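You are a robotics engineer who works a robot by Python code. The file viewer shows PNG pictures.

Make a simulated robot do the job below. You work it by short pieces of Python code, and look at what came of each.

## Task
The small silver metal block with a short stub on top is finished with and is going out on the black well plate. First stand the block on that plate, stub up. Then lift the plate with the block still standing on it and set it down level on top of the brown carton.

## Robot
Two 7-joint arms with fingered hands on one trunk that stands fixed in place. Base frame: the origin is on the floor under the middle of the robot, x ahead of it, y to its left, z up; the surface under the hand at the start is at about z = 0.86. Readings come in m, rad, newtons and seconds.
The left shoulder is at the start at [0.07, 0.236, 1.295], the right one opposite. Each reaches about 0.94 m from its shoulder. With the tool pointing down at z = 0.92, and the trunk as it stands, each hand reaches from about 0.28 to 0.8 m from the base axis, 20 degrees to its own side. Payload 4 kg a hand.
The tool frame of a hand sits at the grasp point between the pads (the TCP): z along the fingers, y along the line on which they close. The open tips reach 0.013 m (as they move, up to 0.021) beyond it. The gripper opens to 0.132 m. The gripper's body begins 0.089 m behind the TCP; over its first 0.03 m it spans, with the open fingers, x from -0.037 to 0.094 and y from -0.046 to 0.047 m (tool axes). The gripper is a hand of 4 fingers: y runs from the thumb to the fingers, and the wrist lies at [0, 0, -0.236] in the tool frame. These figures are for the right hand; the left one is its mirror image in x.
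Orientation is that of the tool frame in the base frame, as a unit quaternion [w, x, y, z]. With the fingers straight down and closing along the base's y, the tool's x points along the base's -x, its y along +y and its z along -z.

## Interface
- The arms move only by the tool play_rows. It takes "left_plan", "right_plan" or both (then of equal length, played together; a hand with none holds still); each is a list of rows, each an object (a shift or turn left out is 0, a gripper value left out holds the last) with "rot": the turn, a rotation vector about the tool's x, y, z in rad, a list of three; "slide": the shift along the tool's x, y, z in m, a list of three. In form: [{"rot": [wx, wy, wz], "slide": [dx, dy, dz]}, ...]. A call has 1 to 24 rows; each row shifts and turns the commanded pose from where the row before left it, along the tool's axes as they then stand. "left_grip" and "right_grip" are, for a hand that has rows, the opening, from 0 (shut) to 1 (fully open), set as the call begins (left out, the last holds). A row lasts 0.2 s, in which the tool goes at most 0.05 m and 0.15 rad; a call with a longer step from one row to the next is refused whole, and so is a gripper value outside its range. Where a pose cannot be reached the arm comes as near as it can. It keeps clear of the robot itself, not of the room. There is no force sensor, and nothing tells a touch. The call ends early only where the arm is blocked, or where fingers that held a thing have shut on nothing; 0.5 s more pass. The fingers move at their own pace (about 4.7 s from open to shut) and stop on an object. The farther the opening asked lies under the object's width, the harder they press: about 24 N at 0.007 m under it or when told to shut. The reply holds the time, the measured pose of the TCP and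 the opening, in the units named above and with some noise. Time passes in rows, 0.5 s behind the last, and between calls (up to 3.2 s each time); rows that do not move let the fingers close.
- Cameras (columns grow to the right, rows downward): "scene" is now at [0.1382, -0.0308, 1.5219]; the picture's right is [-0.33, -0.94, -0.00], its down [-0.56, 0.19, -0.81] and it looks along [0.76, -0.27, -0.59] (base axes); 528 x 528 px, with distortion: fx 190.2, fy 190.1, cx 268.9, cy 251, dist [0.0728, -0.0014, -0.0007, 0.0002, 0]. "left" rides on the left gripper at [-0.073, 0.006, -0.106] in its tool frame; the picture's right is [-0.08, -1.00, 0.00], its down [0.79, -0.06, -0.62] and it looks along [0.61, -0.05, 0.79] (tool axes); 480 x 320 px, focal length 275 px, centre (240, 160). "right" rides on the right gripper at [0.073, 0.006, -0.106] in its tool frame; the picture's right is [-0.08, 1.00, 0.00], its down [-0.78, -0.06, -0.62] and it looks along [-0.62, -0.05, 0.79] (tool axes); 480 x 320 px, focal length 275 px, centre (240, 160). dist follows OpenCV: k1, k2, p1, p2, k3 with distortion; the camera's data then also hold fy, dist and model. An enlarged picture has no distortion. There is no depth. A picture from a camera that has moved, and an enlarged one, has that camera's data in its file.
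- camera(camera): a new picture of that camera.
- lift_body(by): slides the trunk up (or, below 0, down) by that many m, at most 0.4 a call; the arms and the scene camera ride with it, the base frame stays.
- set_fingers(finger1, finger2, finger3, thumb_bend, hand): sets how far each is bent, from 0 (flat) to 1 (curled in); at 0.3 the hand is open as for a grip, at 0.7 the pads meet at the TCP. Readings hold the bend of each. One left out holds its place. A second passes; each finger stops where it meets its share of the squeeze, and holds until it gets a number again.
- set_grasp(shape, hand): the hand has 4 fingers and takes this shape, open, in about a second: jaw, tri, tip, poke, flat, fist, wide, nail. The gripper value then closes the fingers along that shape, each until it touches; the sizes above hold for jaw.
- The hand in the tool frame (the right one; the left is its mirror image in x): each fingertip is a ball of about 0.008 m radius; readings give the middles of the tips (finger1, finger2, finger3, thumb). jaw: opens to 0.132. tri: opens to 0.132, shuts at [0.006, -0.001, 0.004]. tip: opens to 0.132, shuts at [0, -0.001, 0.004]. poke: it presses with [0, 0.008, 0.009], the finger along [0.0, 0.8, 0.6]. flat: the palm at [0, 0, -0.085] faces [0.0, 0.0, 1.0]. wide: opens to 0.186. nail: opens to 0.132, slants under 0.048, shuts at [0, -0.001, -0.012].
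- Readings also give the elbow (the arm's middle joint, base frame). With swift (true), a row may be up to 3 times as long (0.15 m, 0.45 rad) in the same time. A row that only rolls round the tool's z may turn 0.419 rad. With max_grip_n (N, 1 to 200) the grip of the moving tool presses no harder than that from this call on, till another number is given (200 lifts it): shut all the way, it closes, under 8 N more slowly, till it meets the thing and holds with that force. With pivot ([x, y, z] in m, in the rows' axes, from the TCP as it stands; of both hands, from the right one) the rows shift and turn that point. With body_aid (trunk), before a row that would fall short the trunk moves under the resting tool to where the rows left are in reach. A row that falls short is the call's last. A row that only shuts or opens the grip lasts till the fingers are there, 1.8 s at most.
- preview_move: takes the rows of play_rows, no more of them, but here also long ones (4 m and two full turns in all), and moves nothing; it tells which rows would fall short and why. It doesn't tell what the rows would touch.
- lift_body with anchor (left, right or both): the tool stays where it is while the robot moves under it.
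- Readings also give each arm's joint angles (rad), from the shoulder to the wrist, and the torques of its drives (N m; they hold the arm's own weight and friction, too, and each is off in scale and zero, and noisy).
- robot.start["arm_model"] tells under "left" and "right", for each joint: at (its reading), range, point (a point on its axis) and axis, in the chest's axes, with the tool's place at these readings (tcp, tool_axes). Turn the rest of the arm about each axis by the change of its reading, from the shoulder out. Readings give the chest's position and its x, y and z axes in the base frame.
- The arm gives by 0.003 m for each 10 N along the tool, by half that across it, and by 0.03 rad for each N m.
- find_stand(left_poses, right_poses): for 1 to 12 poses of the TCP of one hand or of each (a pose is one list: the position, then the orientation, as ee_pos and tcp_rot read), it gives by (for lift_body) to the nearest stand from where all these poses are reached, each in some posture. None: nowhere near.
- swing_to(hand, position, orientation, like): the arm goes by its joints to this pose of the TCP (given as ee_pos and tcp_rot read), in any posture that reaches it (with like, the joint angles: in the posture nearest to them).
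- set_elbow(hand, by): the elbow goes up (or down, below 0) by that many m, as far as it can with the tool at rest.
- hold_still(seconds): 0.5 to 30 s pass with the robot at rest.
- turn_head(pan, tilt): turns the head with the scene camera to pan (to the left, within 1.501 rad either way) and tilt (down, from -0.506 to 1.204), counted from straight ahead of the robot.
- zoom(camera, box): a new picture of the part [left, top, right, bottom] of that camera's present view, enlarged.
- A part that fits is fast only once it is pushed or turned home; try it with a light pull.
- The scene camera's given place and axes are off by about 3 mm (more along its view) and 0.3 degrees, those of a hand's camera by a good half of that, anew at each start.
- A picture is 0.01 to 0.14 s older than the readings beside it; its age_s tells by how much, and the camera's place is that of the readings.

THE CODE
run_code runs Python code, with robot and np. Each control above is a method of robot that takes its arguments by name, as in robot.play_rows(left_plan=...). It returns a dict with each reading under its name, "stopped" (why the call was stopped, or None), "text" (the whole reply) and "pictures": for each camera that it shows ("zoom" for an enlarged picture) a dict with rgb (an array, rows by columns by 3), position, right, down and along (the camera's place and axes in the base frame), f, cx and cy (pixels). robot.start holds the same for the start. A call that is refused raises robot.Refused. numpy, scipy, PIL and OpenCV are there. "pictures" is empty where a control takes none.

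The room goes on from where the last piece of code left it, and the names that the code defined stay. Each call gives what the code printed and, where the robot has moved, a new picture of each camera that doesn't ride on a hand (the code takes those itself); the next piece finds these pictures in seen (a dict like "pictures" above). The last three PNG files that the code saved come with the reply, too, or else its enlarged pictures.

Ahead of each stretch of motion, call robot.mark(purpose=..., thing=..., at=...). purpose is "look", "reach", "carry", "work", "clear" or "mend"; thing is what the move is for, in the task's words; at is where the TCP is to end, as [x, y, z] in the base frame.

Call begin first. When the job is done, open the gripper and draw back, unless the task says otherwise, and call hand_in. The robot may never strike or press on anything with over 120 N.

Request:
begin()

```text
The code runs in /workdir/runs/start0.
clock: 0.0
left_ee_pos: [0.5827, 0.0475, 1.116]
left_tcp_rot: [0.0, 0.001, 1.0, -0.001]
left_opening: 0.1319
left_shape: jaw
left_bend: [0.3, 0.3, 0.3, 0.3]
left_fingertips: [[-0.023, 0.0738, 0.0051], [0.0005, 0.0746, 0.0054], [0.0228, 0.0737, 0.0045], [-0.0002, -0.0763, 0.0039]]
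left_joint angles: [2.016, 0.178, -1.873, 1.34, -1.461, 0.471, -2.019]
left_joint torques: [25.12, 4.54, 7.26, -2.5, 0.17, 0.04, -0.09]
left_elbow: [0.3826, 0.2656, 1.4358]
right_ee_pos: [0.4859, -0.4411, 1.1641]
right_tcp_rot: [-0.001, 0.0, 1.0, 0.002]
right_opening: 0.1318
right_shape: jaw
right_bend: [0.3, 0.3, 0.3, 0.3]
right_fingertips: [[0.0236, 0.0734, 0.0054], [0.0008, 0.0739, 0.0054], [-0.0233, 0.0743, 0.0044], [0.0003, -0.0746, 0.0044]]
right_joint angles: [-0.354, 2.377, 0.274, 1.77, -1.185, 0.682, 0.6]
right_joint torques: [19.8, 14.26, 7.05, -3.09, 0.01, 0.14, -0.16]
right_elbow: [0.1854, -0.4719, 1.5253]
trunk travel left (down, up): [-0.775, 0.165]
chest position: [0.0046, -0.0012, 1.2949]
chest axes: [[1.0, 0.0, -0.0036], [0.0, 1.0, 0.0013], [0.0036, -0.0013, 1.0]]
head pan, tilt: [-0.333, 0.627]
at 0 s; pictures: scene
```

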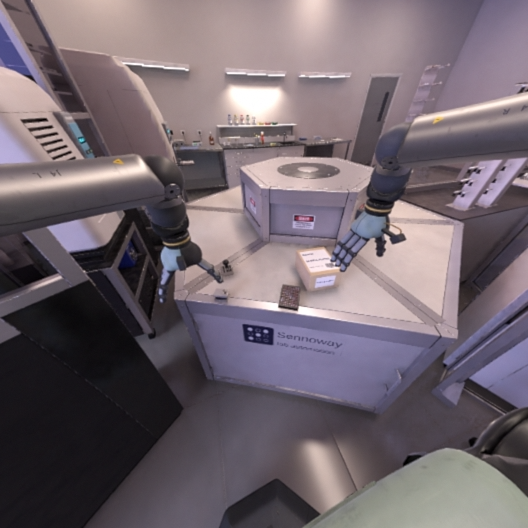

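```python
import numpy as np, json
from PIL import Image
print(robot.start.keys())
print({k:v for k,v in robot.start['pictures']['scene'].items() if k!='rgb'})
print(robot.start['arm_model'])
z1=robot.zoom(camera='scene',box=[190,210,370,390])['pictures']['zoom']
z2=robot.zoom(camera='scene',box=[190,240,270,320])['pictures']['zoom']
z3=robot.zoom(camera='scene',box=[265,235,350,320])['pictures']['zoom']
for z in (z1,z2,z3): print({k:v for k,v in z.items() if k!='rgb'}, z['rgb'].shape)
```

```text
dict_keys(['stopped', 'text', 'clock', 'left_ee_pos', 'left_tcp_rot', 'left_opening', 'left_shape', 'left_bend', 'left_fingertips', 'left_joint angles', 'left_joint torques', 'left_elbow', 'right_ee_pos', 'right_tcp_rot', 'right_opening', 'right_shape', 'right_bend', 'right_fingertips', 'right_joint angles', 'right_joint torques', 'right_elbow', 'trunk travel left (down, up)', 'chest position', 'chest axes', 'head pan, tilt', 'pictures', 'arm_model'])
{'position': array([ 0.1382, -0.0308,  1.5219]), 'right': array([-3.280e-01, -9.447e-01, -1.000e-04]), 'down': array([-0.5564,  0.1933, -0.8081]), 'along': array([ 0.7634, -0.265 , -0.589 ]), 'f': 190.2, 'cx': 268.9, 'cy': 251.0, 'fy': 190.1, 'dist': array([ 0.0728, -0.0014, -0.0007,  0.0002,  0.    ]), 'model': 'radial', 'age_s': 0.051}
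{'left': {'at': [2.01516, 0.17802, -1.87256, 1.34059, -1.46067, 0.47159, -2.01882], 'range': [[-1.15192, 2.96706], [-0.40143, 2.56563], [-2.56563, 2.56563], [0.03491, 2.51327], [-1.46608, 1.46608], [-2.00713, 2.00713], [-3.00197, 3.00197]], 'point': [[0.0653, 0.164, 0.0003], [0.0653, 0.2373, 0.0002], [0.1577, 0.2558, 0.0446], [0.3823, 0.2694, 0.1421], [0.5408, 0.0365, 0.131], [0.5734, 0.0517, 0.0613], [0.5738, 0.0515, 0.0063]], 'axis': [[0.0, -1.0, 0.0013], [-0.4331, 0.0012, 0.9013], [-0.8871, -0.1776, -0.426], [0.3661, 0.2914, -0.8838], [-0.7996, -0.3874, -0.4589], [-0.433, 0.9014, -0.0065], [-0.0075, 0.0036, 1.0]], 'slides': [False, False, False, False, False, False, False], 'tcp': [0.5752, 0.0509, -0.1751], 'tool_axes': [[-1.0, 0.0001, -0.0075], [0.0001, 1.0, -0.0036], [0.0075, -0.0036, -1.0]]}, 'right': {'at': [-0.35378, 2.37644, 0.27332, 1.77046, -1.1856, 0.6826, 0.60074], 'range': [[-1.15192, 2.96706], [-0.40143, 2.56563], [-2.56563, 2.56563], [0.03491, 2.51327], [-1.46608, 1.46608], [-2.00713, 2.00713], [-3.00197, 3.00197]], 'point': [[0.0653, -0.1605, 0.0007], [0.0653, -0.2338, 0.0008], [0.0911, -0.3058, 0.0715], [0.1816, -0.4679, 0.2316], [0.4475, -0.3962, 0.1713], [0.4759, -0.4371, 0.1106], [0.4762, -0.4371, 0.0556]], 'axis': [[0.0, -1.0, 0.0013], [-0.9393, 0.0005, 0.343], [0.2474, -0.6917, 0.6784], [-0.0248, 0.6955, 0.7181], [0.4346, -0.6394, 0.6342], [0.825, 0.5651, 0.0044], [0.0062, -0.0012, -1.0]], 'slides': [False, False, False, False, False, False, False], 'tcp': [0.4773, -0.4374, -0.1257], 'tool_axes': [[-1.0, 0.0001, -0.0062], [0.0001, 1.0, -0.0012], [0.0062, -0.0012, -1.0]]}}
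{'position': array([ 0.1382, -0.0308,  1.5219]), 'right': array([-3.280e-01, -9.447e-01, -1.000e-04]), 'down': array([-0.5564,  0.1933, -0.8081]), 'along': array([ 0.7634, -0.265 , -0.589 ]), 'f': 568.9, 'cx': 232.4, 'cy': 124.1, 'age_s': 0.051} (528, 528, 3)
{'position': array([ 0.1382, -0.0308,  1.5219]), 'right': array([-3.280e-01, -9.447e-01, -1.000e-04]), 'down': array([-0.5564,  0.1933, -0.8081]), 'along': array([ 0.7634, -0.265 , -0.589 ]), 'f': 1264.0, 'cx': 519.3, 'cy': 73.1, 'age_s': 0.051} (528, 528, 3)
{'position': array([ 0.1382, -0.0308,  1.5219]), 'right': array([-3.280e-01, -9.447e-01, -1.000e-04]), 'down': array([-0.5564,  0.1933, -0.8081]), 'along': array([ 0.7634, -0.265 , -0.589 ]), 'f': 1189.0, 'cx': 26.0, 'cy': 100.1, 'age_s': 0.051} (528, 528, 3)
at 0 s; pictures: 002_zoom.png, 003_zoom.png, 004_zoom.png
```

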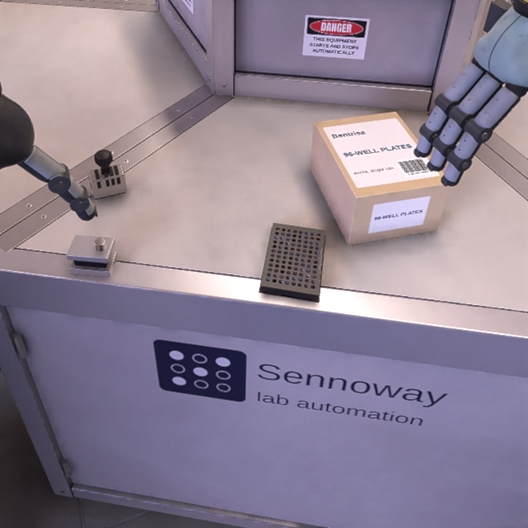

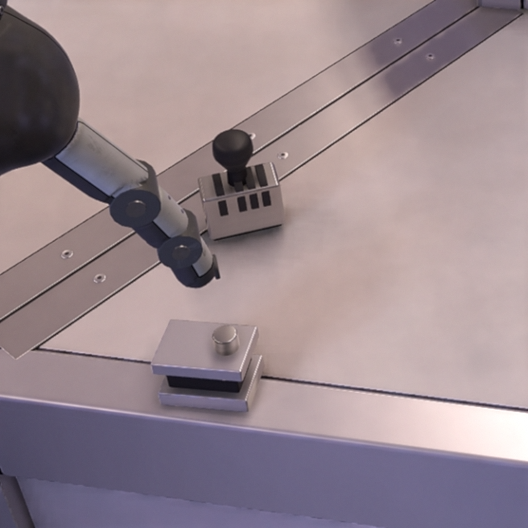

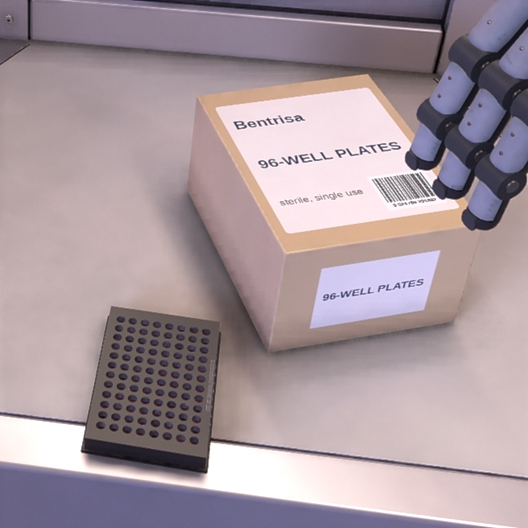

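```python
L0=robot.camera(camera='left')['pictures']['left']
R0=robot.camera(camera='right')['pictures']['right']
for z in (L0,R0): print({k:v for k,v in z.items() if k!='rgb'}, z['rgb'].shape)
Image.fromarray(L0['rgb']).resize((960,640),Image.LANCZOS).save('L0.png')
Image.fromarray(R0['rgb']).resize((960,640),Image.LANCZOS).save('R0.png')
def ray(p,u,v):
    d=p['along']+p['right']*(u-p['cx'])/p['f']+p['down']*(v-p['cy'])/p['f']
    return p['position'],d/np.linalg.norm(d)
def onz(p,u,v,z):
    o,d=ray(p,u,v); return o+d*(z-o[2])/d[2]
def proj(p,P):
    d=np.array(P)-p['position']; w=d@p['along']
    return np.array([p['cx']+p['f']*(d@p['right'])/w,p['cy']+p['f']*(d@p['down'])/w])
def tri(*obs):
    A=np.zeros((3,3));b=np.zeros(3)
    for p,u,v in obs:
        o,d=ray(p,u,v);M=np.eye(3)-np.outer(d,d);A+=M;b+=M@o
    X=np.linalg.solve(A,b)
    return X,[np.round(proj(p,X)-[u,v],1) for p,u,v in obs]
np.set_printoptions(precision=4,suppress=True)
for uv in [(82,452),(207,473),(271,351),(453,323),(188,195)]: print(uv,onz(z3,*uv,0.86))
for uv in [(161,403),(247,411),(214,240),(284,224)]: print(uv,onz(z2,*uv,0.86))
```

```text
{'position': array([0.6572, 0.0537, 1.2216]), 'right': array([ 0.0768, -0.997 ,  0.0017]), 'down': array([-0.7852, -0.0594,  0.6164]), 'along': array([-0.6145, -0.0486, -0.7875]), 'f': 274.7, 'cx': 240.0, 'cy': 160.0, 'age_s': 0.04} (320, 480, 3)
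{'position': array([ 0.4121, -0.4337,  1.2705]), 'right': array([0.0776, 0.997 , 0.0019]), 'down': array([ 0.7855, -0.0624,  0.6156]), 'along': array([ 0.6138, -0.0462, -0.7881]), 'f': 274.7, 'cx': 240.0, 'cy': 160.0, 'age_s': 0.034} (320, 480, 3)
(82, 452) [ 0.6044 -0.2324  0.86  ]
(207, 473) [ 0.5617 -0.3044  0.86  ]
(271, 351) [ 0.6422 -0.3958  0.86  ]
(453, 323) [ 0.622  -0.5385  0.86  ]
(188, 195) [ 0.8212 -0.4139  0.86  ]
(161, 403) [0.7267 0.0133 0.86  ]
(247, 411) [ 0.7017 -0.0389  0.86  ]
(214, 240) [ 0.87   -0.0415  0.86  ]
(284, 224) [ 0.8702 -0.0946  0.86  ]
at 0 s; pictures: L0.png, R0.png
```

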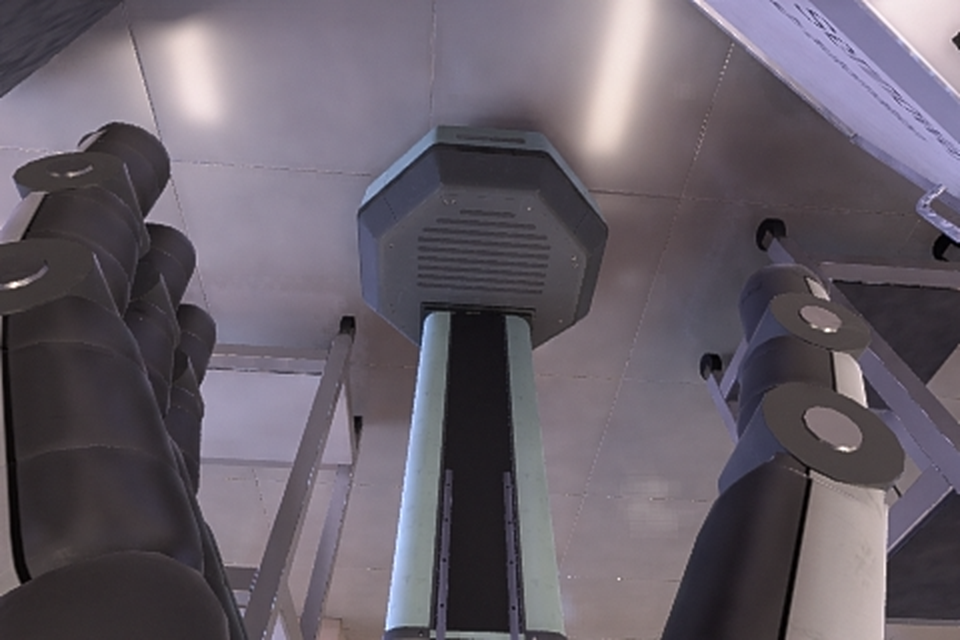

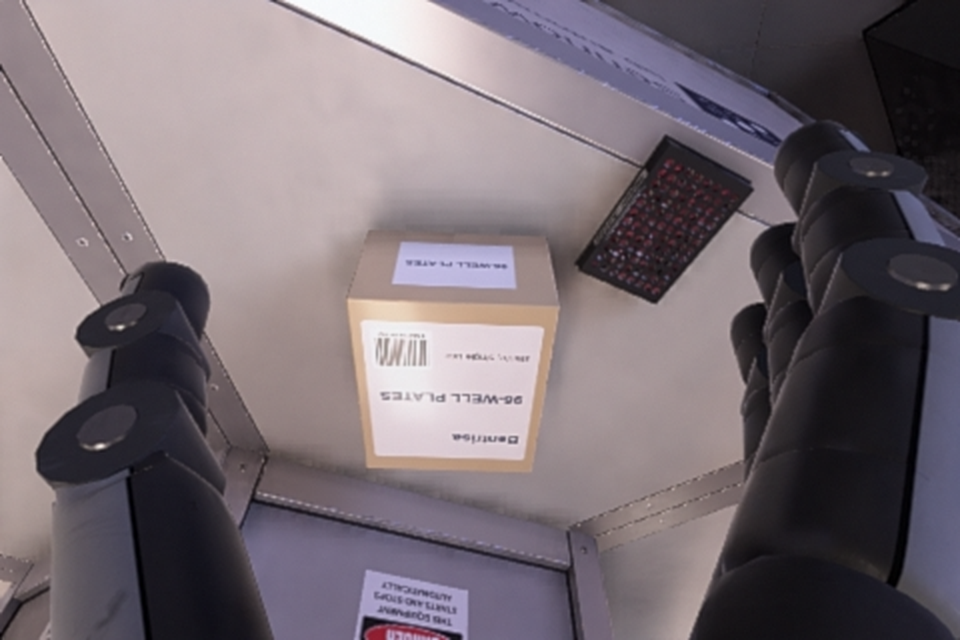

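```python
zr=robot.zoom(camera='right',box=[280,58,390,168])['pictures']['zoom']
zp=robot.zoom(camera='scene',box=[268,277,310,319])['pictures']['zoom']
zb=robot.zoom(camera='scene',box=[206,278,238,310])['pictures']['zoom']
for z in (zr,zp,zb): print({k:v for k,v in z.items() if k!='rgb'}, z['rgb'].shape)
```

```text
{'position': array([ 0.4121, -0.4337,  1.2705]), 'right': array([0.0776, 0.997 , 0.0019]), 'down': array([ 0.7855, -0.0624,  0.6156]), 'along': array([ 0.6138, -0.0462, -0.7881]), 'f': 799.1, 'cx': -36.4, 'cy': 296.7, 'age_s': 0.034} (320, 480, 3)
{'position': array([ 0.1382, -0.0308,  1.5219]), 'right': array([-0.328 , -0.9447, -0.0001]), 'down': array([-0.5564,  0.1933, -0.8081]), 'along': array([ 0.7634, -0.265 , -0.589 ]), 'f': 2399.6, 'cx': 11.4, 'cy': -324.9, 'age_s': 0.051} (528, 528, 3)
{'position': array([ 0.1382, -0.0308,  1.5219]), 'right': array([-0.328 , -0.9447, -0.0001]), 'down': array([-0.5564,  0.1933, -0.8081]), 'along': array([ 0.7634, -0.265 , -0.589 ]), 'f': 3163.0, 'cx': 1037.6, 'cy': -446.0, 'age_s': 0.051} (528, 528, 3)
at 0 s; pictures: 007_zoom.png, 008_zoom.png, 009_zoom.png
```

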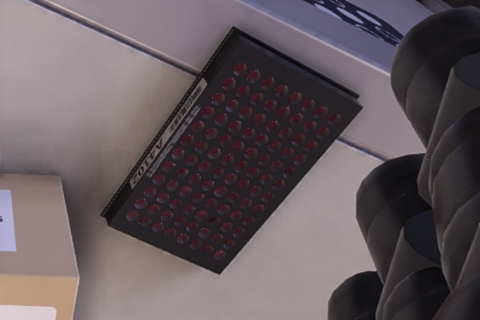

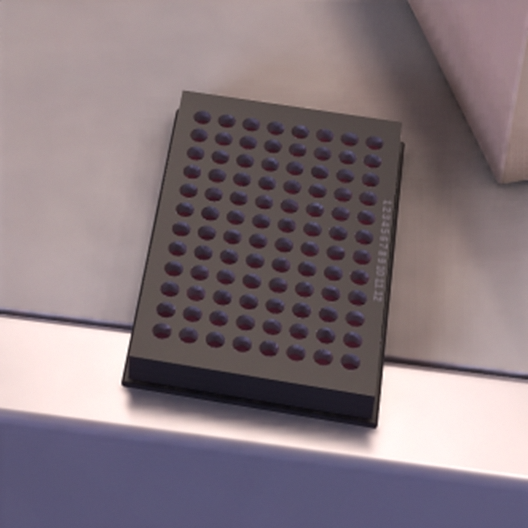

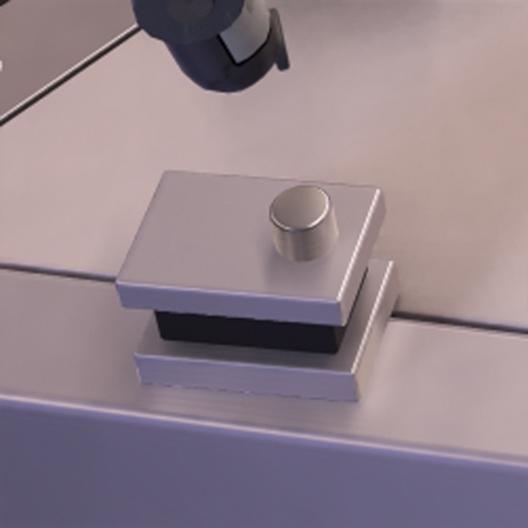

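```python
pc=[]
for a,b in [((182,91),(220,274)),((401,122),(107,224)),((376,396),(238,32)),((130,357),(362,106))]:
    X,e=tri((zp,*a),(zr,*b));print(X,e);pc.append(X)
pc=np.array(pc)
print([np.linalg.norm(pc[i]-pc[(i+1)%4]) for i in range(4)])
print('bottom',tri((zp,377,427),(zr,234,27)), tri((zp,122,385),(zr,358,95)))
# carton
for a,b in [((286,252),(559,306)),((197,97),(533,471)),((367,74),(366,467)),((271,351),(547,236)),((453,323),(370,231))]:
    print('carton',tri((z3,*a),(R0,b[0]/2,b[1]/2)))
for z in (0.86,):
    for uv in [(139,383),(357,401),(398,292)]: print(uv,onz(zb,*uv,z))
for z in (0.88,0.89,0.895,0.90):
    print(z,[onz(zb,*uv,z)[:2] for uv in [(117,281),(342,301),(382,187),(165,170)]])
```

```text
[ 0.7154 -0.2977  0.8711] [array([-2. , -5.1]), array([-0.6, -3.3])]
[ 0.675  -0.3683  0.8695] [array([-1.7, -3.2]), array([-0.5, -2.2])]
[ 0.5661 -0.3055  0.87  ] [array([0.7, 0.9]), array([0.3, 0.6])]
[ 0.6093 -0.2351  0.8703] [array([-2.8, -5.1]), array([-0.8, -3.5])]
[np.float64(0.08139724469554055), np.float64(0.1256702590297957), np.float64(0.08268830010666532), np.float64(0.12322335973506574)]
bottom (array([ 0.5655, -0.3052,  0.8579]), [array([-3.8, -5.3]), array([-1.2, -3.9])]) (array([ 0.6089, -0.2323,  0.8574]), [array([-2.9, -5.3]), array([-0.8, -3.6])])
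carton (array([ 0.6461, -0.3955,  0.9574]), [array([-0.9, -1.9]), array([-0.2, -1. ])])
carton (array([ 0.8297, -0.417 ,  0.9592]), [array([-0.2, -2.7]), array([ 0.1, -1.3])])
carton (array([ 0.8191, -0.5698,  0.9538]), [array([-0.1, -2.4]), array([ 0.1, -1.2])])
carton (array([ 0.6432, -0.3949,  0.8618]), [array([-1.4, -2.3]), array([-0.3, -1.1])])
carton (array([ 0.6322, -0.5459,  0.8501]), [array([-2.5, -2.7]), array([-0.7, -1.4])])
(139, 383) [0.7257 0.0139 0.86  ]
(357, 401) [ 0.7012 -0.039   0.86  ]
(398, 292) [ 0.734  -0.0554  0.86  ]
0.88 [array([0.7439, 0.0143]), array([ 0.7178, -0.0403]), array([ 0.7539, -0.0569]), array([ 0.7794, -0.0022])]
0.89 [array([0.7344, 0.0136]), array([ 0.7088, -0.0402]), array([ 0.7443, -0.0565]), array([ 0.7694, -0.0026])]
0.895 [array([0.7297, 0.0132]), array([ 0.7042, -0.0401]), array([ 0.7395, -0.0563]), array([ 0.7644, -0.0029])]
0.9 [array([0.725 , 0.0129]), array([ 0.6997, -0.04  ]), array([ 0.7347, -0.0561]), array([ 0.7594, -0.0031])]
at 0 s; pictures: none, as the robot has not moved
```

```python
from scipy.spatial.transform import Rotation as Rot
from scipy.optimize import least_squares
AM=robot.start['arm_model']
chest=np.array(robot.start['chest position']); CA=np.array(robot.start['chest axes']).T
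def fk(h,q,dz=0):
    m=AM[h];R=np.eye(3);t=np.zeros(3);pts=[]
    for i in range(7):
        p=np.array(m['point'][i]);a=np.array(m['axis'][i]);a=a/np.linalg.norm(a)
        pts.append(R@p+t)
        Ri=Rot.from_rotvec(a*(q[i]-m['at'][i])).as_matrix()
        t=t+R@(p-Ri@p);R=R@Ri
    c=chest+[0,0,dz]
    return CA@(R@np.array(m['tcp'])+t)+c, CA@R@np.array(m['tool_axes']).T, np.array([CA@p+c for p in pts])
for h in ('left','right'):
    q=np.array(AM[h]['at']);print(fk(h,q)[0])
    for e in (0.035,0.2,0.3,0.4,0.5,0.7,0.9):
        q[3]=e;P=fk(h,q)[2];print(e,np.linalg.norm(P[5]-P[1]))
def ori(yaw,tilt=0,roll=0):
    # yaw: deg from the default; tilt: fingers lean ahead (about the closing axis)
    R0_=np.diag([-1.,1,-1])
    return Rot.from_euler('z',yaw,degrees=True).as_matrix()@Rot.from_euler('y',-tilt,degrees=True).as_matrix()@Rot.from_euler('x',roll,degrees=True).as_matrix()@R0_
def quat(R):
    x,y,z,w=Rot.from_matrix(R).as_quat();return [float(w),float(x),float(y),float(z)]
def mat(q): return Rot.from_quat([q[1],q[2],q[3],q[0]]).as_matrix()
def pose(p,R): return [float(v) for v in p]+quat(R)
shL=np.array([0.07,0.236,1.295]);shR=np.array([0.07,-0.235,1.295])
for name,sh,p,yaw in [('L block',shL,[0.73,-0.022,0.905],-25.6),('L plate',shL,[0.6415,-0.3017,0.92],-30),('R block',shR,[0.73,-0.022,0.905],-25.6),('R plate',shR,[0.6415,-0.3017,0.88],-30),('R carton',shR,[0.732,-0.482,0.98],-15)]:
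    print(name,[round(float(np.linalg.norm(np.array(p)-0.236*ori(yaw,t)[:,2]-sh)),3) for t in (0,5,10,15,20,30,40)])
for t in (0,5,10,15):
    print(t,robot.find_stand(right_poses=[pose([0.73,-0.022,0.905],ori(-25.6,t)),pose([0.6415,-0.3017,0.88],ori(-30)),pose([0.732,-0.482,0.98],ori(-10))])['text'])
```

```text
[0.5792 0.0499 1.1178]
0.035 0.6418832365634723
0.2 0.6439879765353833
0.3 0.643180037992436
0.4 0.6408014107532757
0.5 0.6368584522054123
0.7 0.624325943670892
0.9 0.6057171568010298
[ 0.4814 -0.4384  1.1669]
0.035 0.6620090122733544
0.2 0.6639990674434116
0.3 0.6630399058540831
0.4 0.6604487924689764
0.5 0.6562325014575743
0.7 0.6429727708420757
0.9 0.6233998391477299
L block [0.725, 0.705, 0.686, 0.668, 0.65, 0.619, 0.595]
L plate [0.797, 0.777, 0.758, 0.74, 0.723, 0.692, 0.667]
R block [0.71, 0.696, 0.683, 0.67, 0.659, 0.641, 0.629]
R plate [0.603, 0.585, 0.568, 0.552, 0.538, 0.514, 0.499]
R carton [0.711, 0.691, 0.671, 0.652, 0.633, 0.6, 0.572]
0 by: None
5 by: None
10 by: None
15 by: None
at 0 s; pictures: scene
```

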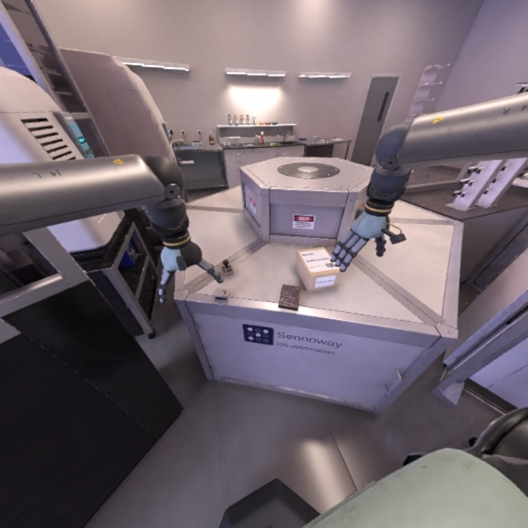

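```python
def rod(a,t):
    K=np.array([[0,-a[2],a[1]],[a[2],0,-a[0]],[-a[1],a[0],0]]);return np.eye(3)+np.sin(t)*K+(1-np.cos(t))*K@K
MM={h:dict(P=np.array(AM[h]['point']),A=np.array(AM[h]['axis'])/np.linalg.norm(AM[h]['axis'],axis=1)[:,None],at=np.array(AM[h]['at']),rg=np.array(AM[h]['range']),tcp=np.array(AM[h]['tcp']),T=np.array(AM[h]['tool_axes']).T) for h in AM}
def fk(h,q,dz=0):
    m=MM[h];R=np.eye(3);t=np.zeros(3);pts=[];ax=[]
    for i in range(7):
        p=m['P'][i];pts.append(R@p+t);ax.append(R@m['A'][i])
        Ri=rod(m['A'][i],q[i]-m['at'][i]);t=t+R@(p-Ri@p);R=R@Ri
    c=chest+[0,0,dz]
    return CA@(R@m['tcp']+t)+c, CA@R@m['T'], np.array(pts)@CA.T+c, np.array(ax)@CA.T
def ik(h,p,R,q0,dz=0,it=80,mg=0.02):
    q=np.array(q0,float);rg=MM[h]['rg']
    for k in range(it):
        x,Rr,P,A=fk(h,q,dz)
        e=np.r_[np.array(p)-x,0.3*Rot.from_matrix(R@Rr.T).as_rotvec()]
        n=np.linalg.norm(e)
        if n<2e-4:break
        J=np.vstack([np.cross(A,x-P).T,0.3*A.T])
        free=np.ones(7)
        for _ in range(3):
            Jf=J*free
            dq=Jf.T@np.linalg.solve(Jf@Jf.T+(1e-5+0.02*n*n+0.003*n)*np.eye(6),e)
            bad=((q<=rg[:,0]+mg+1e-6)&(dq<0))|((q>=rg[:,1]-mg-1e-6)&(dq>0))
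            if not bad.any():break
            free[bad]=0
        q=np.clip(q+dq*min(1,0.4/max(1e-9,abs(dq).max())),rg[:,0]+mg,rg[:,1]-mg)
    return q,n
import time
t0=time.time()
for name,h,p,yaws in [('L block','left',[0.73,-0.022,0.905],(-25.6,-115.6,64.4)),('L plate','left',[0.6415,-0.3017,0.92],(-30,-45)),('R block','right',[0.73,-0.022,0.905],(-25.6,64.4,-115.6)),('R plate','right',[0.6415,-0.3017,0.88],(-30,)),('R carton','right',[0.732,-0.482,0.98],(-7,-30))]:
  for yaw in yaws:
    for dz in (0,-0.1,-0.2):
        out=[]
        for t in (0,5,10,15,20,30,40):
            q,n=ik(h,p,ori(yaw,t),MM[h]['at'],dz);out.append('%d:%.3f/%.2f'%(t,n,q[3]))
        print(name,yaw,dz,out)
print(time.time()-t0)
```

```text
L block -25.6 0 ['0:0.059/0.55', '5:0.035/0.67', '10:0.007/0.35', '15:0.000/0.58', '20:0.000/0.83', '30:0.000/1.11', '40:0.000/1.29']
L block -25.6 -0.1 ['0:0.056/0.60', '5:0.028/0.23', '10:0.000/0.35', '15:0.000/0.70', '20:0.000/0.93', '30:0.000/1.22', '40:0.000/1.41']
L block -25.6 -0.2 ['0:0.058/0.66', '5:0.039/0.61', '10:0.000/0.49', '15:0.000/0.63', '20:0.000/0.89', '30:0.000/1.22', '40:0.000/1.44']
L block -115.6 0 ['0:0.208/1.08', '5:0.203/1.49', '10:0.200/1.43', '15:0.146/0.05', '20:0.123/0.05', '30:0.083/0.05', '40:0.086/0.05']
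L block -115.6 -0.1 ['0:0.193/1.50', '5:0.186/1.48', '10:0.179/1.38', '15:0.116/0.05', '20:0.093/0.05', '30:0.049/0.05', '40:0.052/0.05']
L block -115.6 -0.2 ['0:0.183/1.45', '5:0.171/1.39', '10:0.076/0.05', '15:0.092/0.05', '20:0.068/0.05', '30:0.026/0.05', '40:0.041/0.05']
L block 64.4 0 ['0:0.060/0.55', '5:0.041/0.35', '10:0.045/0.44', '15:0.050/0.52', '20:0.057/0.59', '30:0.031/0.30', '40:0.036/0.46']
L block 64.4 -0.1 ['0:0.035/0.33', '5:0.036/0.43', '10:0.039/0.52', '15:0.044/0.61', '20:0.052/0.68', '30:0.063/0.50', '40:0.078/0.62']
L block 64.4 -0.2 ['0:0.061/0.39', '5:0.042/0.47', '10:0.056/0.21', '15:0.048/0.65', '20:0.055/0.73', '30:0.066/0.64', '40:0.081/0.76']
L plate -30 0 ['0:0.127/0.62', '5:0.110/0.65', '10:0.094/0.63', '15:0.077/0.65', '20:0.061/0.68', '30:0.031/0.72', '40:0.003/0.76']
L plate -30 -0.1 ['0:0.145/0.61', '5:0.124/0.62', '10:0.101/0.65', '15:0.082/0.67', '20:0.066/0.69', '30:0.039/0.74', '40:0.001/0.85']
L plate -30 -0.2 ['0:0.138/0.78', '5:0.121/0.80', '10:0.108/0.76', '15:0.102/0.68', '20:0.084/0.69', '30:0.048/0.77', '40:0.016/0.84']
L plate -45 0 ['0:0.127/0.63', '5:0.109/0.64', '10:0.091/0.65', '15:0.074/0.66', '20:0.056/0.67', '30:0.024/0.69', '40:0.000/0.81']
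L plate -45 -0.1 ['0:0.145/0.61', '5:0.125/0.61', '10:0.103/0.63', '15:0.081/0.65', '20:0.054/0.68', '30:0.019/0.71', '40:0.000/0.98']
L plate -45 -0.2 ['0:0.135/0.82', '5:0.118/0.82', '10:0.111/0.74', '15:0.086/0.77', '20:0.072/0.68', '30:0.022/0.85', '40:0.000/0.99']
R block -25.6 0 ['0:0.229/1.85', '5:0.228/1.89', '10:0.225/1.92', '15:0.223/1.94', '20:0.223/1.96', '30:0.221/1.99', '40:0.223/1.97']
R block -25.6 -0.1 ['0:0.191/1.68', '5:0.187/1.71', '10:0.184/1.73', '15:0.182/1.76', '20:0.181/1.79', '30:0.182/1.84', '40:0.185/1.89']
R block -25.6 -0.2 ['0:0.178/1.61', '5:0.174/1.64', '10:0.170/1.67', '15:0.167/1.70', '20:0.165/1.73', '30:0.163/1.79', '40:0.192/1.93']
R block 64.4 0 ['0:0.231/1.59', '5:0.211/1.66', '10:0.196/1.71', '15:0.184/1.72', '20:0.175/1.75', '30:0.162/1.74', '40:0.154/1.73']
R block 64.4 -0.1 ['0:0.191/1.68', '5:0.175/1.67', '10:0.160/1.67', '15:0.146/1.66', '20:0.133/1.66', '30:0.110/1.66', '40:0.094/1.66']
R block 64.4 -0.2 ['0:0.178/1.61', '5:0.161/1.61', '10:0.144/1.60', '15:0.128/1.59', '20:0.112/1.58', '30:0.083/1.57', '40:0.059/1.56']
R block -115.6 0 ['0:0.228/1.68', '5:0.241/1.69', '10:0.255/1.70', '15:0.269/1.70', '20:0.285/1.71', '30:0.317/1.72', '40:0.350/1.74']
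R block -115.6 -0.1 ['0:0.197/1.62', '5:0.212/1.63', '10:0.227/1.64', '15:0.243/1.65', '20:0.279/1.66', '30:0.304/1.68', '40:0.334/1.71']
R block -115.6 -0.2 ['0:0.181/1.56', '5:0.216/1.57', '10:0.227/1.59', '15:0.240/1.60', '20:0.255/1.62', '30:0.287/1.65', '40:0.322/1.67']
R plate -30 0 ['0:0.066/1.55', '5:0.059/1.59', '10:0.054/1.63', '15:0.051/1.68', '20:0.049/1.72', '30:0.053/1.81', '40:0.063/1.88']
R plate -30 -0.1 ['0:0.028/1.42', '5:0.019/1.47', '10:0.012/1.52', '15:0.007/1.58', '20:0.003/1.64', '30:0.003/1.76', '40:0.012/1.87']
R plate -30 -0.2 ['0:0.015/1.27', '5:0.005/1.32', '10:0.000/1.42', '15:0.000/1.54', '20:0.000/1.64', '30:0.000/1.79', '40:0.000/1.90']
R carton -7 0 ['0:0.070/1.04', '5:0.054/1.05', '10:0.037/1.07', '15:0.022/1.09', '20:0.008/1.11', '30:0.000/1.25', '40:0.000/1.41']
R carton -7 -0.1 ['0:0.063/0.84', '5:0.044/0.85', '10:0.026/0.85', '15:0.007/0.86', '20:0.000/1.04', '30:0.000/1.29', '40:0.000/1.46']
R carton -7 -0.2 ['0:0.080/0.67', '5:0.060/0.65', '10:0.040/0.64', '15:0.021/0.62', '20:0.001/0.66', '30:0.000/1.22', '40:0.000/1.43']
R carton -30 0 ['0:0.070/1.04', '5:0.056/1.06', '10:0.043/1.09', '15:0.031/1.12', '20:0.019/1.16', '30:0.002/1.25', '40:0.000/1.39']
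R carton -30 -0.1 ['0:0.063/0.84', '5:0.047/0.86', '10:0.031/0.88', '15:0.015/0.90', '20:0.001/0.94', '30:0.000/1.26', '40:0.000/1.45']
R carton -30 -0.2 ['0:0.078/0.72', '5:0.060/0.71', '10:0.043/0.68', '15:0.026/0.70', '20:0.009/0.72', '30:0.000/1.18', '40:0.000/1.41']
13.19388198852539
at 0 s; pictures: none, as the robot has not moved
```

```python
rng=np.random.default_rng(0)
def sols(h,p,R,dz=0,n=14,mg=0.03):
    out=[];best=9
    rg=MM[h]['rg']
    for k in range(n):
        q0=rng.uniform(rg[:,0],rg[:,1]);q0[0]=rng.uniform(0.8,2.4);q0[1]=rng.uniform(-0.3,0.9);q0[3]=rng.uniform(.5,1.4)
        q,e=ik(h,p,R,q0,dz,it=60,mg=mg);best=min(best,e)
        if e<5e-4: out.append(q)
    return out,best
for name,h,p,yaws in [('R block','right',[0.73,-0.022,0.905],(-25.6,64.4)),('R plate','right',[0.6415,-0.3017,0.88],(-30,)),('R carton','right',[0.732,-0.482,0.98],(-7,-25))]:
  for yaw in yaws:
    for dz in (0,-0.12):
        for t in (0,10,20,30):
            s,b=sols(h,p,ori(yaw,t),dz,n=8)
            print(name,yaw,dz,t,round(b,3),len(s),np.round(max(s,key=lambda q:q[3]),2) if s else '')
```

```text
R block -25.6 0 0 0.002 0 
R block -25.6 0 10 0.005 0 
R block -25.6 0 20 0.0 4 [ 0.88 -0.28 -0.53  0.8   0.7  -1.48 -1.26]
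R block -25.6 0 30 0.0 2 [ 0.82 -0.08 -0.73  1.06 -0.03 -1.51 -0.44]
R block -25.6 -0.12 0 0.0 3 [ 1.21 -0.3  -0.13  0.58  0.07 -1.81 -0.87]
R block -25.6 -0.12 10 0.0 1 [ 1.23 -0.37 -0.39  0.5   1.04 -1.7  -1.67]
R block -25.6 -0.12 20 0.0 4 [ 1.   -0.19 -0.61  1.01  0.54 -1.8  -1.09]
R block -25.6 -0.12 30 0.0 6 [ 0.92 -0.12 -0.55  1.19 -0.35 -1.75 -0.29]
R block 64.4 0 0 0.002 0 
R block 64.4 0 10 0.0 3 [ 1.56 -0.21 -2.54  0.43 -0.75  0.85 -0.03]
R block 64.4 0 20 0.0 5 [ 0.84 -0.31  0.12  0.9   0.13 -1.56 -2.7 ]
R block 64.4 0 30 0.0 7 [ 0.77 -0.37  0.31  1.03  0.04 -1.52 -2.77]
R block 64.4 -0.12 0 0.044 0 
R block 64.4 -0.12 10 0.0 5 [ 1.11 -0.3  -0.16  0.76  0.62 -1.81 -2.95]
R block 64.4 -0.12 20 0.0 6 [ 0.95 -0.32  0.11  1.05  0.02 -1.8  -2.54]
R block 64.4 -0.12 30 0.0 6 [ 1.95  0.17 -2.47  1.17 -0.26  0.59  0.3 ]
R plate -30 0 0 0.0 6 [ 0.61  0.08  0.06  1.29  0.09 -1.9  -1.22]
R plate -30 0 10 0.0 5 [ 1.86 -0.29  2.54  1.42  0.58  0.28  2.45]
R plate -30 0 20 0.0 6 [ 1.86  0.47 -2.51  1.54 -0.77 -0.07  1.58]
R plate -30 0 30 0.0 2 [ 0.32  0.29 -0.25  1.7   0.04 -1.55 -0.86]
R plate -30 -0.12 0 0.0 3 [ 1.84 -0.32  2.06  1.19  1.29  0.38  2.8 ]
R plate -30 -0.12 10 0.0 1 [ 1.94  0.6  -2.18  1.44 -1.18  0.18  1.34]
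R plate -30 -0.12 20 0.0 4 [ 0.56  0.05  0.11  1.71 -0.39 -1.98 -0.83]
R plate -30 -0.12 30 0.0 6 [ 0.47  0.3  -0.25  1.84  0.19 -1.84 -1.04]
R carton -7 0 0 0.002 0 
R carton -7 0 10 0.0 7 [ 1.    0.3   0.24  0.83 -0.   -1.69 -1.83]
R carton -7 0 20 0.0 6 [ 1.7   0.74 -1.99  0.87 -1.03  0.18  0.34]
R carton -7 0 30 0.0 5 [1.96 0.14 2.54 1.24 0.56 0.15 1.72]
R carton -7 -0.12 0 0.0 2 [ 1.48  0.36  0.04  0.28 -0.07 -1.77 -1.75]
R carton -7 -0.12 10 0.0 1 [ 1.6   0.26  0.13  0.09  1.12 -1.45 -2.84]
R carton -7 -0.12 20 0.0 5 [ 2.02  0.67 -2.32  0.92 -1.06  0.43  0.45]
R carton -7 -0.12 30 0.0 6 [ 0.9   0.22  0.39  1.34 -0.05 -1.74 -1.85]
R carton -25 0 0 0.002 0 
R carton -25 0 10 0.0 8 [ 0.99  0.31  0.19  0.83 -0.1  -1.68 -1.4 ]
R carton -25 0 20 0.0 7 [ 0.89  0.35  0.27  0.99 -0.8  -1.58 -0.77]
R carton -25 0 30 0.0 8 [ 1.94  0.71 -2.5   1.23 -0.71  0.03  1.04]
R carton -25 -0.12 0 0.0 2 [ 1.48  0.35  0.03  0.28  0.02 -1.77 -1.51]
R carton -25 -0.12 10 0.0 4 [ 1.3   0.36  0.32  0.61 -0.89 -1.85 -0.73]
R carton -25 -0.12 20 0.0 5 [ 1.    0.33  0.1   1.14  0.19 -1.83 -1.62]
R carton -25 -0.12 30 0.0 5 [ 0.88  0.28  0.29  1.34 -0.41 -1.74 -1.15]
at 0 s; pictures: none, as the robot has not moved
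```

```python
def lean(R,az,deg):
    # lean the fingers toward azimuth az
    a=np.radians(az);ax=np.array([np.sin(a),-np.cos(a),0]);return rod(ax,np.radians(deg))@R
print(lean(ori(0),0,10)[:,2])
print('tower',onz(z1,222,96,0.86),onz(z1,430,117,0.86))
q0=MM['right']['at']
def swingstats(h,qa,qb,dz=0):
    P=np.array([fk(h,qa+(qb-qa)*s,dz)[0] for s in np.linspace(0,1,21)])
    T=[np.degrees(np.arccos(-fk(h,qa+(qb-qa)*s,dz)[1][2,2])) for s in np.linspace(0,1,21)]
    d=P[-1]-P[0];d/=np.linalg.norm(d);off=(P-P[0])-np.outer((P-P[0])@d,d)
    return round(np.linalg.norm(off,axis=1).max(),3),round(P[:,2].min(),3),round(np.linalg.norm(np.diff(P,axis=0),axis=1).sum(),3),round(max(T))
for yaw in (64.4,-25.6,-115.6):
    s,b=sols('right',[0.69,-0.05,1.03],lean(ori(yaw),18,4),0,n=40)
    s=sorted(s,key=lambda q:q[2])
    print(yaw)
    for q in s[::2]: print(np.round(q,2),swingstats('right',q0,q),np.round(fk('right',q)[2][3],2))
for l in (0,2,4,6):
    print(l,robot.find_stand(right_poses=[pose([0.73,-0.022,0.90],lean(ori(64.4),18,l))])['text'])
for x in (0.70,0.71,0.72,0.73):
    print(x,robot.find_stand(right_poses=[pose([x,-0.478,0.98],ori(-10)),pose([x,-0.478,1.01],ori(-10))])['text'])
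```

```text
[ 0.1736  0.     -0.9848]
tower [ 1.0988 -0.3409  0.86  ] [ 0.8887 -0.7117  0.86  ]
64.4
code8:9: RuntimeWarning: invalid value encountered in arccos
  T=[np.degrees(np.arccos(-fk(h,qa+(qb-qa)*s,dz)[1][2,2])) for s in np.linspace(0,1,21)]
Traceback (most recent call last):
  File "code8", line 16, in <module>
    for q in s[::2]: print(np.round(q,2),swingstats('right',q0,q),np.round(fk('right',q)[2][3],2))
                                         ~~~~~~~~~~^^^^^^^^^^^^^^
  File "code8", line 11, in swingstats
    return round(np.linalg.norm(off,axis=1).max(),3),round(P[:,2].min(),3),round(np.linalg.norm(np.diff(P,axis=0),axis=1).sum(),3),round(max(T))
                                                                                                                                   ~~~~~^^^^^^^^
ValueError: cannot convert float NaN to integer
at 0 s; pictures: none, as the robot has not moved
```

```python
def swingstats(h,qa,qb,dz=0):
    F=[fk(h,qa+(qb-qa)*s,dz) for s in np.linspace(0,1,21)]
    P=np.array([f[0] for f in F])
    T=[np.degrees(np.arccos(np.clip(-f[1][2,2],-1,1))) for f in F]
    d=P[-1]-P[0];d/=np.linalg.norm(d);off=(P-P[0])-np.outer((P-P[0])@d,d)
    return 'off %.3f zmin %.3f len %.3f tilt %d'%(np.linalg.norm(off,axis=1).max(),P[:,2].min(),np.linalg.norm(np.diff(P,axis=0),axis=1).sum(),max(T))
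for yaw in (64.4,-25.6,-115.6):
    s,b=sols('right',[0.69,-0.05,1.03],lean(ori(yaw),18,4),0,n=40)
    s=sorted(s,key=lambda q:q[2])
    print(yaw)
    for q in s[::2]: print(np.round(q,2),swingstats('right',q0,q),np.round(fk('right',q)[2][3],2))
for l in (0,2,4,6):
    print(l,robot.find_stand(right_poses=[pose([0.73,-0.022,0.90],lean(ori(64.4),18,l))])['text'])
for x in (0.70,0.71,0.72,0.73):
    print(x,robot.find_stand(right_poses=[pose([x,-0.478,0.98],ori(-10)),pose([x,-0.478,1.01],ori(-10))])['text'])
```

```text
64.4
[ 2.   -0.1  -2.54  1.01 -0.78  0.81  0.15] off 0.220 zmin 0.892 len 0.927 tilt 59 [ 0.39 -0.18  1.41]
[ 1.99 -0.1  -2.52  1.   -0.81  0.8   0.13] off 0.221 zmin 0.892 len 0.926 tilt 59 [ 0.39 -0.18  1.41]
[ 1.83 -0.06 -2.15  0.78 -1.26  0.57 -0.25] off 0.245 zmin 0.873 len 0.938 tilt 51 [ 0.41 -0.19  1.37]
[ 1.74 -0.07 -1.91  0.63 -1.44  0.36 -0.42] off 0.260 zmin 0.862 len 0.963 tilt 46 [ 0.41 -0.18  1.34]
[ 1.74 -0.07 -1.91  0.63 -1.44  0.36 -0.42] off 0.260 zmin 0.863 len 0.963 tilt 46 [ 0.41 -0.18  1.34]
[ 1.74 -0.07 -1.91  0.63 -1.44  0.36 -0.42] off 0.260 zmin 0.863 len 0.963 tilt 46 [ 0.41 -0.18  1.34]
-25.6
[ 2.   -0.1  -2.54  1.01 -0.78  0.81  1.72] off 0.220 zmin 0.892 len 0.927 tilt 59 [ 0.39 -0.18  1.41]
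[ 1.99 -0.1  -2.52  1.   -0.8   0.8   1.7 ] off 0.221 zmin 0.892 len 0.926 tilt 59 [ 0.39 -0.18  1.41]
[ 1.99 -0.1  -2.51  0.99 -0.82  0.8   1.69] off 0.222 zmin 0.891 len 0.926 tilt 59 [ 0.39 -0.18  1.41]
[ 1.95 -0.08 -2.43  0.95 -0.93  0.76  1.6 ] off 0.226 zmin 0.888 len 0.924 tilt 57 [ 0.4  -0.19  1.4 ]
[ 1.78 -0.06 -2.02  0.7  -1.36  0.46  1.22] off 0.253 zmin 0.867 len 0.951 tilt 49 [ 0.41 -0.19  1.35]
[ 1.75 -0.07 -1.92  0.63 -1.43  0.37  1.16] off 0.259 zmin 0.863 len 0.962 tilt 47 [ 0.41 -0.18  1.34]
-115.6
[ 1.85 -0.06 -2.2   0.81 -1.21  0.61  2.94] off 0.241 zmin 0.876 len 0.934 tilt 52 [ 0.41 -0.19  1.37]
[ 1.76 -0.06 -1.95  0.65 -1.41  0.39  2.74] off 0.258 zmin 0.864 len 0.959 tilt 47 [ 0.41 -0.18  1.35]
0 by: None
2 by: None
4 by: None
6 by: -0.1
0.7 by: None
0.71 by: None
0.72 by: None
0.73 by: None
at 0 s; pictures: scene
```

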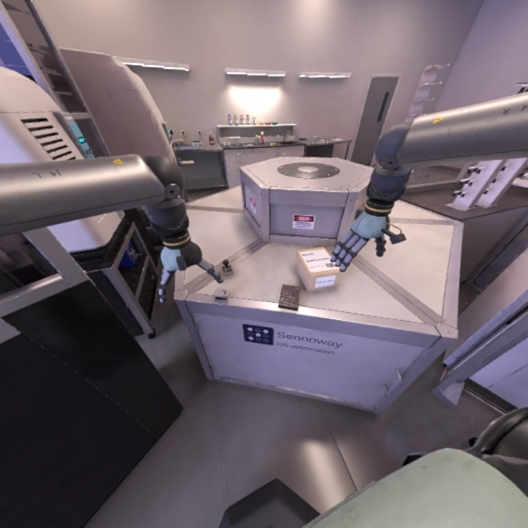

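```python
def fs(h,*ps):
    r=robot.find_stand(**{h+'_poses':[pose(p,R) for p,R in ps]});return r.get('by')
t0=time.time()
for yaw in (-30,150):
    print('plate',yaw,[(t,fs('right',([0.6415,-0.3017,0.88],lean(ori(yaw),-30,t)))) for t in (0,5,10,20)])
for x,y in ((0.68,-0.46),(0.70,-0.465),(0.715,-0.47),(0.73,-0.48)):
    print('carton',x,[(t,fs('right',([x,y,0.98],ori(-15,t)))) for t in (0,3,6,10,15,20)])
print(time.time()-t0)
```

```text
plate -30 [(0, -0.1), (5, -0.1), (10, 0.0), (20, 0.0)]
plate 150 [(0, -0.1), (5, -0.1), (10, 0.0), (20, 0.0)]
carton 0.68 [(0, 0.0), (3, 0.0), (6, 0.0), (10, 0.0), (15, -0.1), (20, -0.1)]
carton 0.7 [(0, -0.1), (3, 0.0), (6, 0.0), (10, 0.0), (15, -0.1), (20, -0.1)]
carton 0.715 [(0, None), (3, None), (6, 0.0), (10, 0.0), (15, 0.0), (20, -0.1)]
carton 0.73 [(0, None), (3, None), (6, None), (10, 0.0), (15, 0.0), (20, -0.1)]
1.9880728721618652
at 0 s; pictures: scene
```

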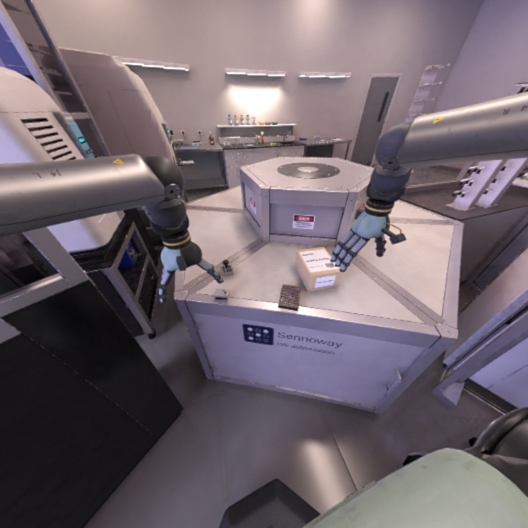

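```python
S=dict(robot.start)
def cur(h): return np.array(S[h+'_ee_pos']),mat(S[h+'_tcp_rot'])
def row(pa,Ra,pb,Rb):
    return dict(slide=[float(v) for v in Ra.T@(np.array(pb)-pa)],rot=[float(v) for v in Rot.from_matrix(Ra.T@Rb).as_rotvec()])
def prev(h,*ps,start=None):
    p,R=start or cur(h);rows=[]
    for pb,Rb in ps:
        rows.append(row(p,R,pb,Rb));p,R=np.array(pb),Rb
    return robot.preview_move(**{h+'_plan':rows})['text']
for x in (0.73,0.75,0.76,0.77):
    print(x,prev('left',([x,0.236,1.0],ori(0))))
for t in (0,10,20,25,30,35,40):
    print('L',t,prev('left',([0.72,-0.018,0.96],ori(-25.6,t)),([0.73,-0.022,0.905],ori(-25.6,t)),([0.72,-0.04,0.95],ori(-25.6,t)),([0.6415,-0.3017,0.95],ori(-30,t)),([0.6415,-0.3017,0.915],ori(-30,t))))
print('R',prev('right',([0.6415,-0.3017,1.0],ori(-30)),([0.6415,-0.3017,0.88],ori(-30))))
```

```text
0.73 every row is in reach
left fingertips at the last pose, as now bent (base frame): [[0.752, 0.312, 0.996], [0.729, 0.312, 0.996], [0.706, 0.312, 0.996], [0.729, 0.162, 0.997]]
0.75 left hand would fall short: row 1 (row 1: joint 3 at its end (1 is at the shoulder); short by 0.037 m and 0.0 rad; another posture of the arm reaches the last pose; with body_aid the robot looks for a place from which the rows are in reach)
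left fingertips at the last pose, as now bent (base frame): [[0.772, 0.312, 0.996], [0.749, 0.312, 0.996], [0.726, 0.312, 0.996], [0.749, 0.162, 0.997]]
0.76 left hand would fall short: row 1 (row 1: joint 3 at its end (1 is at the shoulder); short by 0.054 m and 0.0 rad; another posture of the arm reaches the last pose; with body_aid the robot looks for a place from which the rows are in reach)
left fingertips at the last pose, as now bent (base frame): [[0.782, 0.312, 0.996], [0.759, 0.312, 0.996], [0.736, 0.312, 0.996], [0.759, 0.162, 0.997]]
0.77 left hand would fall short: row 1 (row 1: joint 3 at its end (1 is at the shoulder); short by 0.069 m and 0.0 rad; another posture of the arm reaches the last pose; with body_aid the robot looks for a place from which the rows are in reach)
left fingertips at the last pose, as now bent (base frame): [[0.792, 0.312, 0.996], [0.769, 0.312, 0.996], [0.746, 0.312, 0.996], [0.769, 0.162, 0.997]]
L 0 left hand would fall short: row 1, 2, 3, 4, 5 (row 1: joint 3 at its end (1 is at the shoulder); short by 0.051 m and 0.105 rad; no clear posture reaches the last pose from here; with body_aid the robot looks for a place from which the rows are in reach)
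left fingertips at the last pose, as now bent (base frame): [[0.698, -0.247, 0.911], [0.678, -0.236, 0.911], [0.658, -0.224, 0.91], [0.604, -0.366, 0.911]]
L 10 left hand would fall short: row 4, 5 (row 4: joint 2, 3 at its end (1 is at the shoulder); short by 0.217 m and 0.07 rad; no clear posture reaches the last pose from here; with body_aid the robot looks for a place from which the rows are in reach)
left fingertips at the last pose, as now bent (base frame): [[0.699, -0.248, 0.915], [0.679, -0.236, 0.911], [0.659, -0.225, 0.907], [0.604, -0.366, 0.911]]
L 20 left hand would fall short: row 4, 5 (row 4: joint 2 at its end (1 is at the shoulder); short by 0.133 m and 0.035 rad; no clear posture reaches the last pose from here; it does with the tool turned by [-0.262, -0.454, 0.0] rad about the base axes; with body_aid the robot looks for a place from which the rows are in reach)
left fingertips at the last pose, as now bent (base frame): [[0.699, -0.247, 0.919], [0.68, -0.237, 0.911], [0.661, -0.226, 0.903], [0.605, -0.367, 0.912]]
L 25 left hand would fall short: row 4, 5 (row 4: joint 2, 7 at its end (1 is at the shoulder); short by 0.081 m and 0.035 rad; no clear posture reaches the last pose from here; it does with the tool turned by [-0.262, -0.454, 0.0] rad about the base axes; with body_aid the robot looks for a place from which the rows are in reach)
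left fingertips at the last pose, as now bent (base frame): [[0.698, -0.247, 0.921], [0.68, -0.237, 0.911], [0.662, -0.227, 0.901], [0.605, -0.367, 0.912]]
L 30 left hand would fall short: row 4, 5 (row 4: joint 2, 7 at its end (1 is at the shoulder); short by 0.044 m and 0.017 rad; no clear posture reaches the last pose from here; it does with the tool turned by [-0.122, -0.227, 0.0] rad about the base axes; with body_aid the robot looks for a place from which the rows are in reach)
left fingertips at the last pose, as now bent (base frame): [[0.698, -0.247, 0.923], [0.681, -0.237, 0.911], [0.663, -0.227, 0.9], [0.605, -0.367, 0.912]]
L 35 left hand would fall short: row 4, 5 (row 4: the arm would meet the robot's body; short by 0.017 m and 0.0 rad; no clear posture reaches the last pose from here; it does with the tool turned by [-0.122, -0.227, 0.0] rad about the base axes; with body_aid the robot looks for a place from which the rows are in reach)
left fingertips at the last pose, as now bent (base frame): [[0.697, -0.247, 0.925], [0.681, -0.237, 0.911], [0.665, -0.228, 0.898], [0.606, -0.367, 0.912]]
L 40 every row is in reach
left fingertips at the last pose, as now bent (base frame): [[0.696, -0.246, 0.927], [0.681, -0.237, 0.912], [0.666, -0.229, 0.897], [0.606, -0.367, 0.912]]
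R right hand would fall short: row 1, 2 (row 1: joint 1, 2 at its end (1 is at the shoulder); short by 0.024 m and 0.052 rad; another posture of the arm reaches the last pose; with body_aid the robot looks for a place from which the rows are in reach)
right fingertips at the last pose, as now bent (base frame): [[0.658, -0.225, 0.876], [0.678, -0.237, 0.876], [0.697, -0.248, 0.876], [0.603, -0.366, 0.877]]
at 0 s; pictures: scene
```

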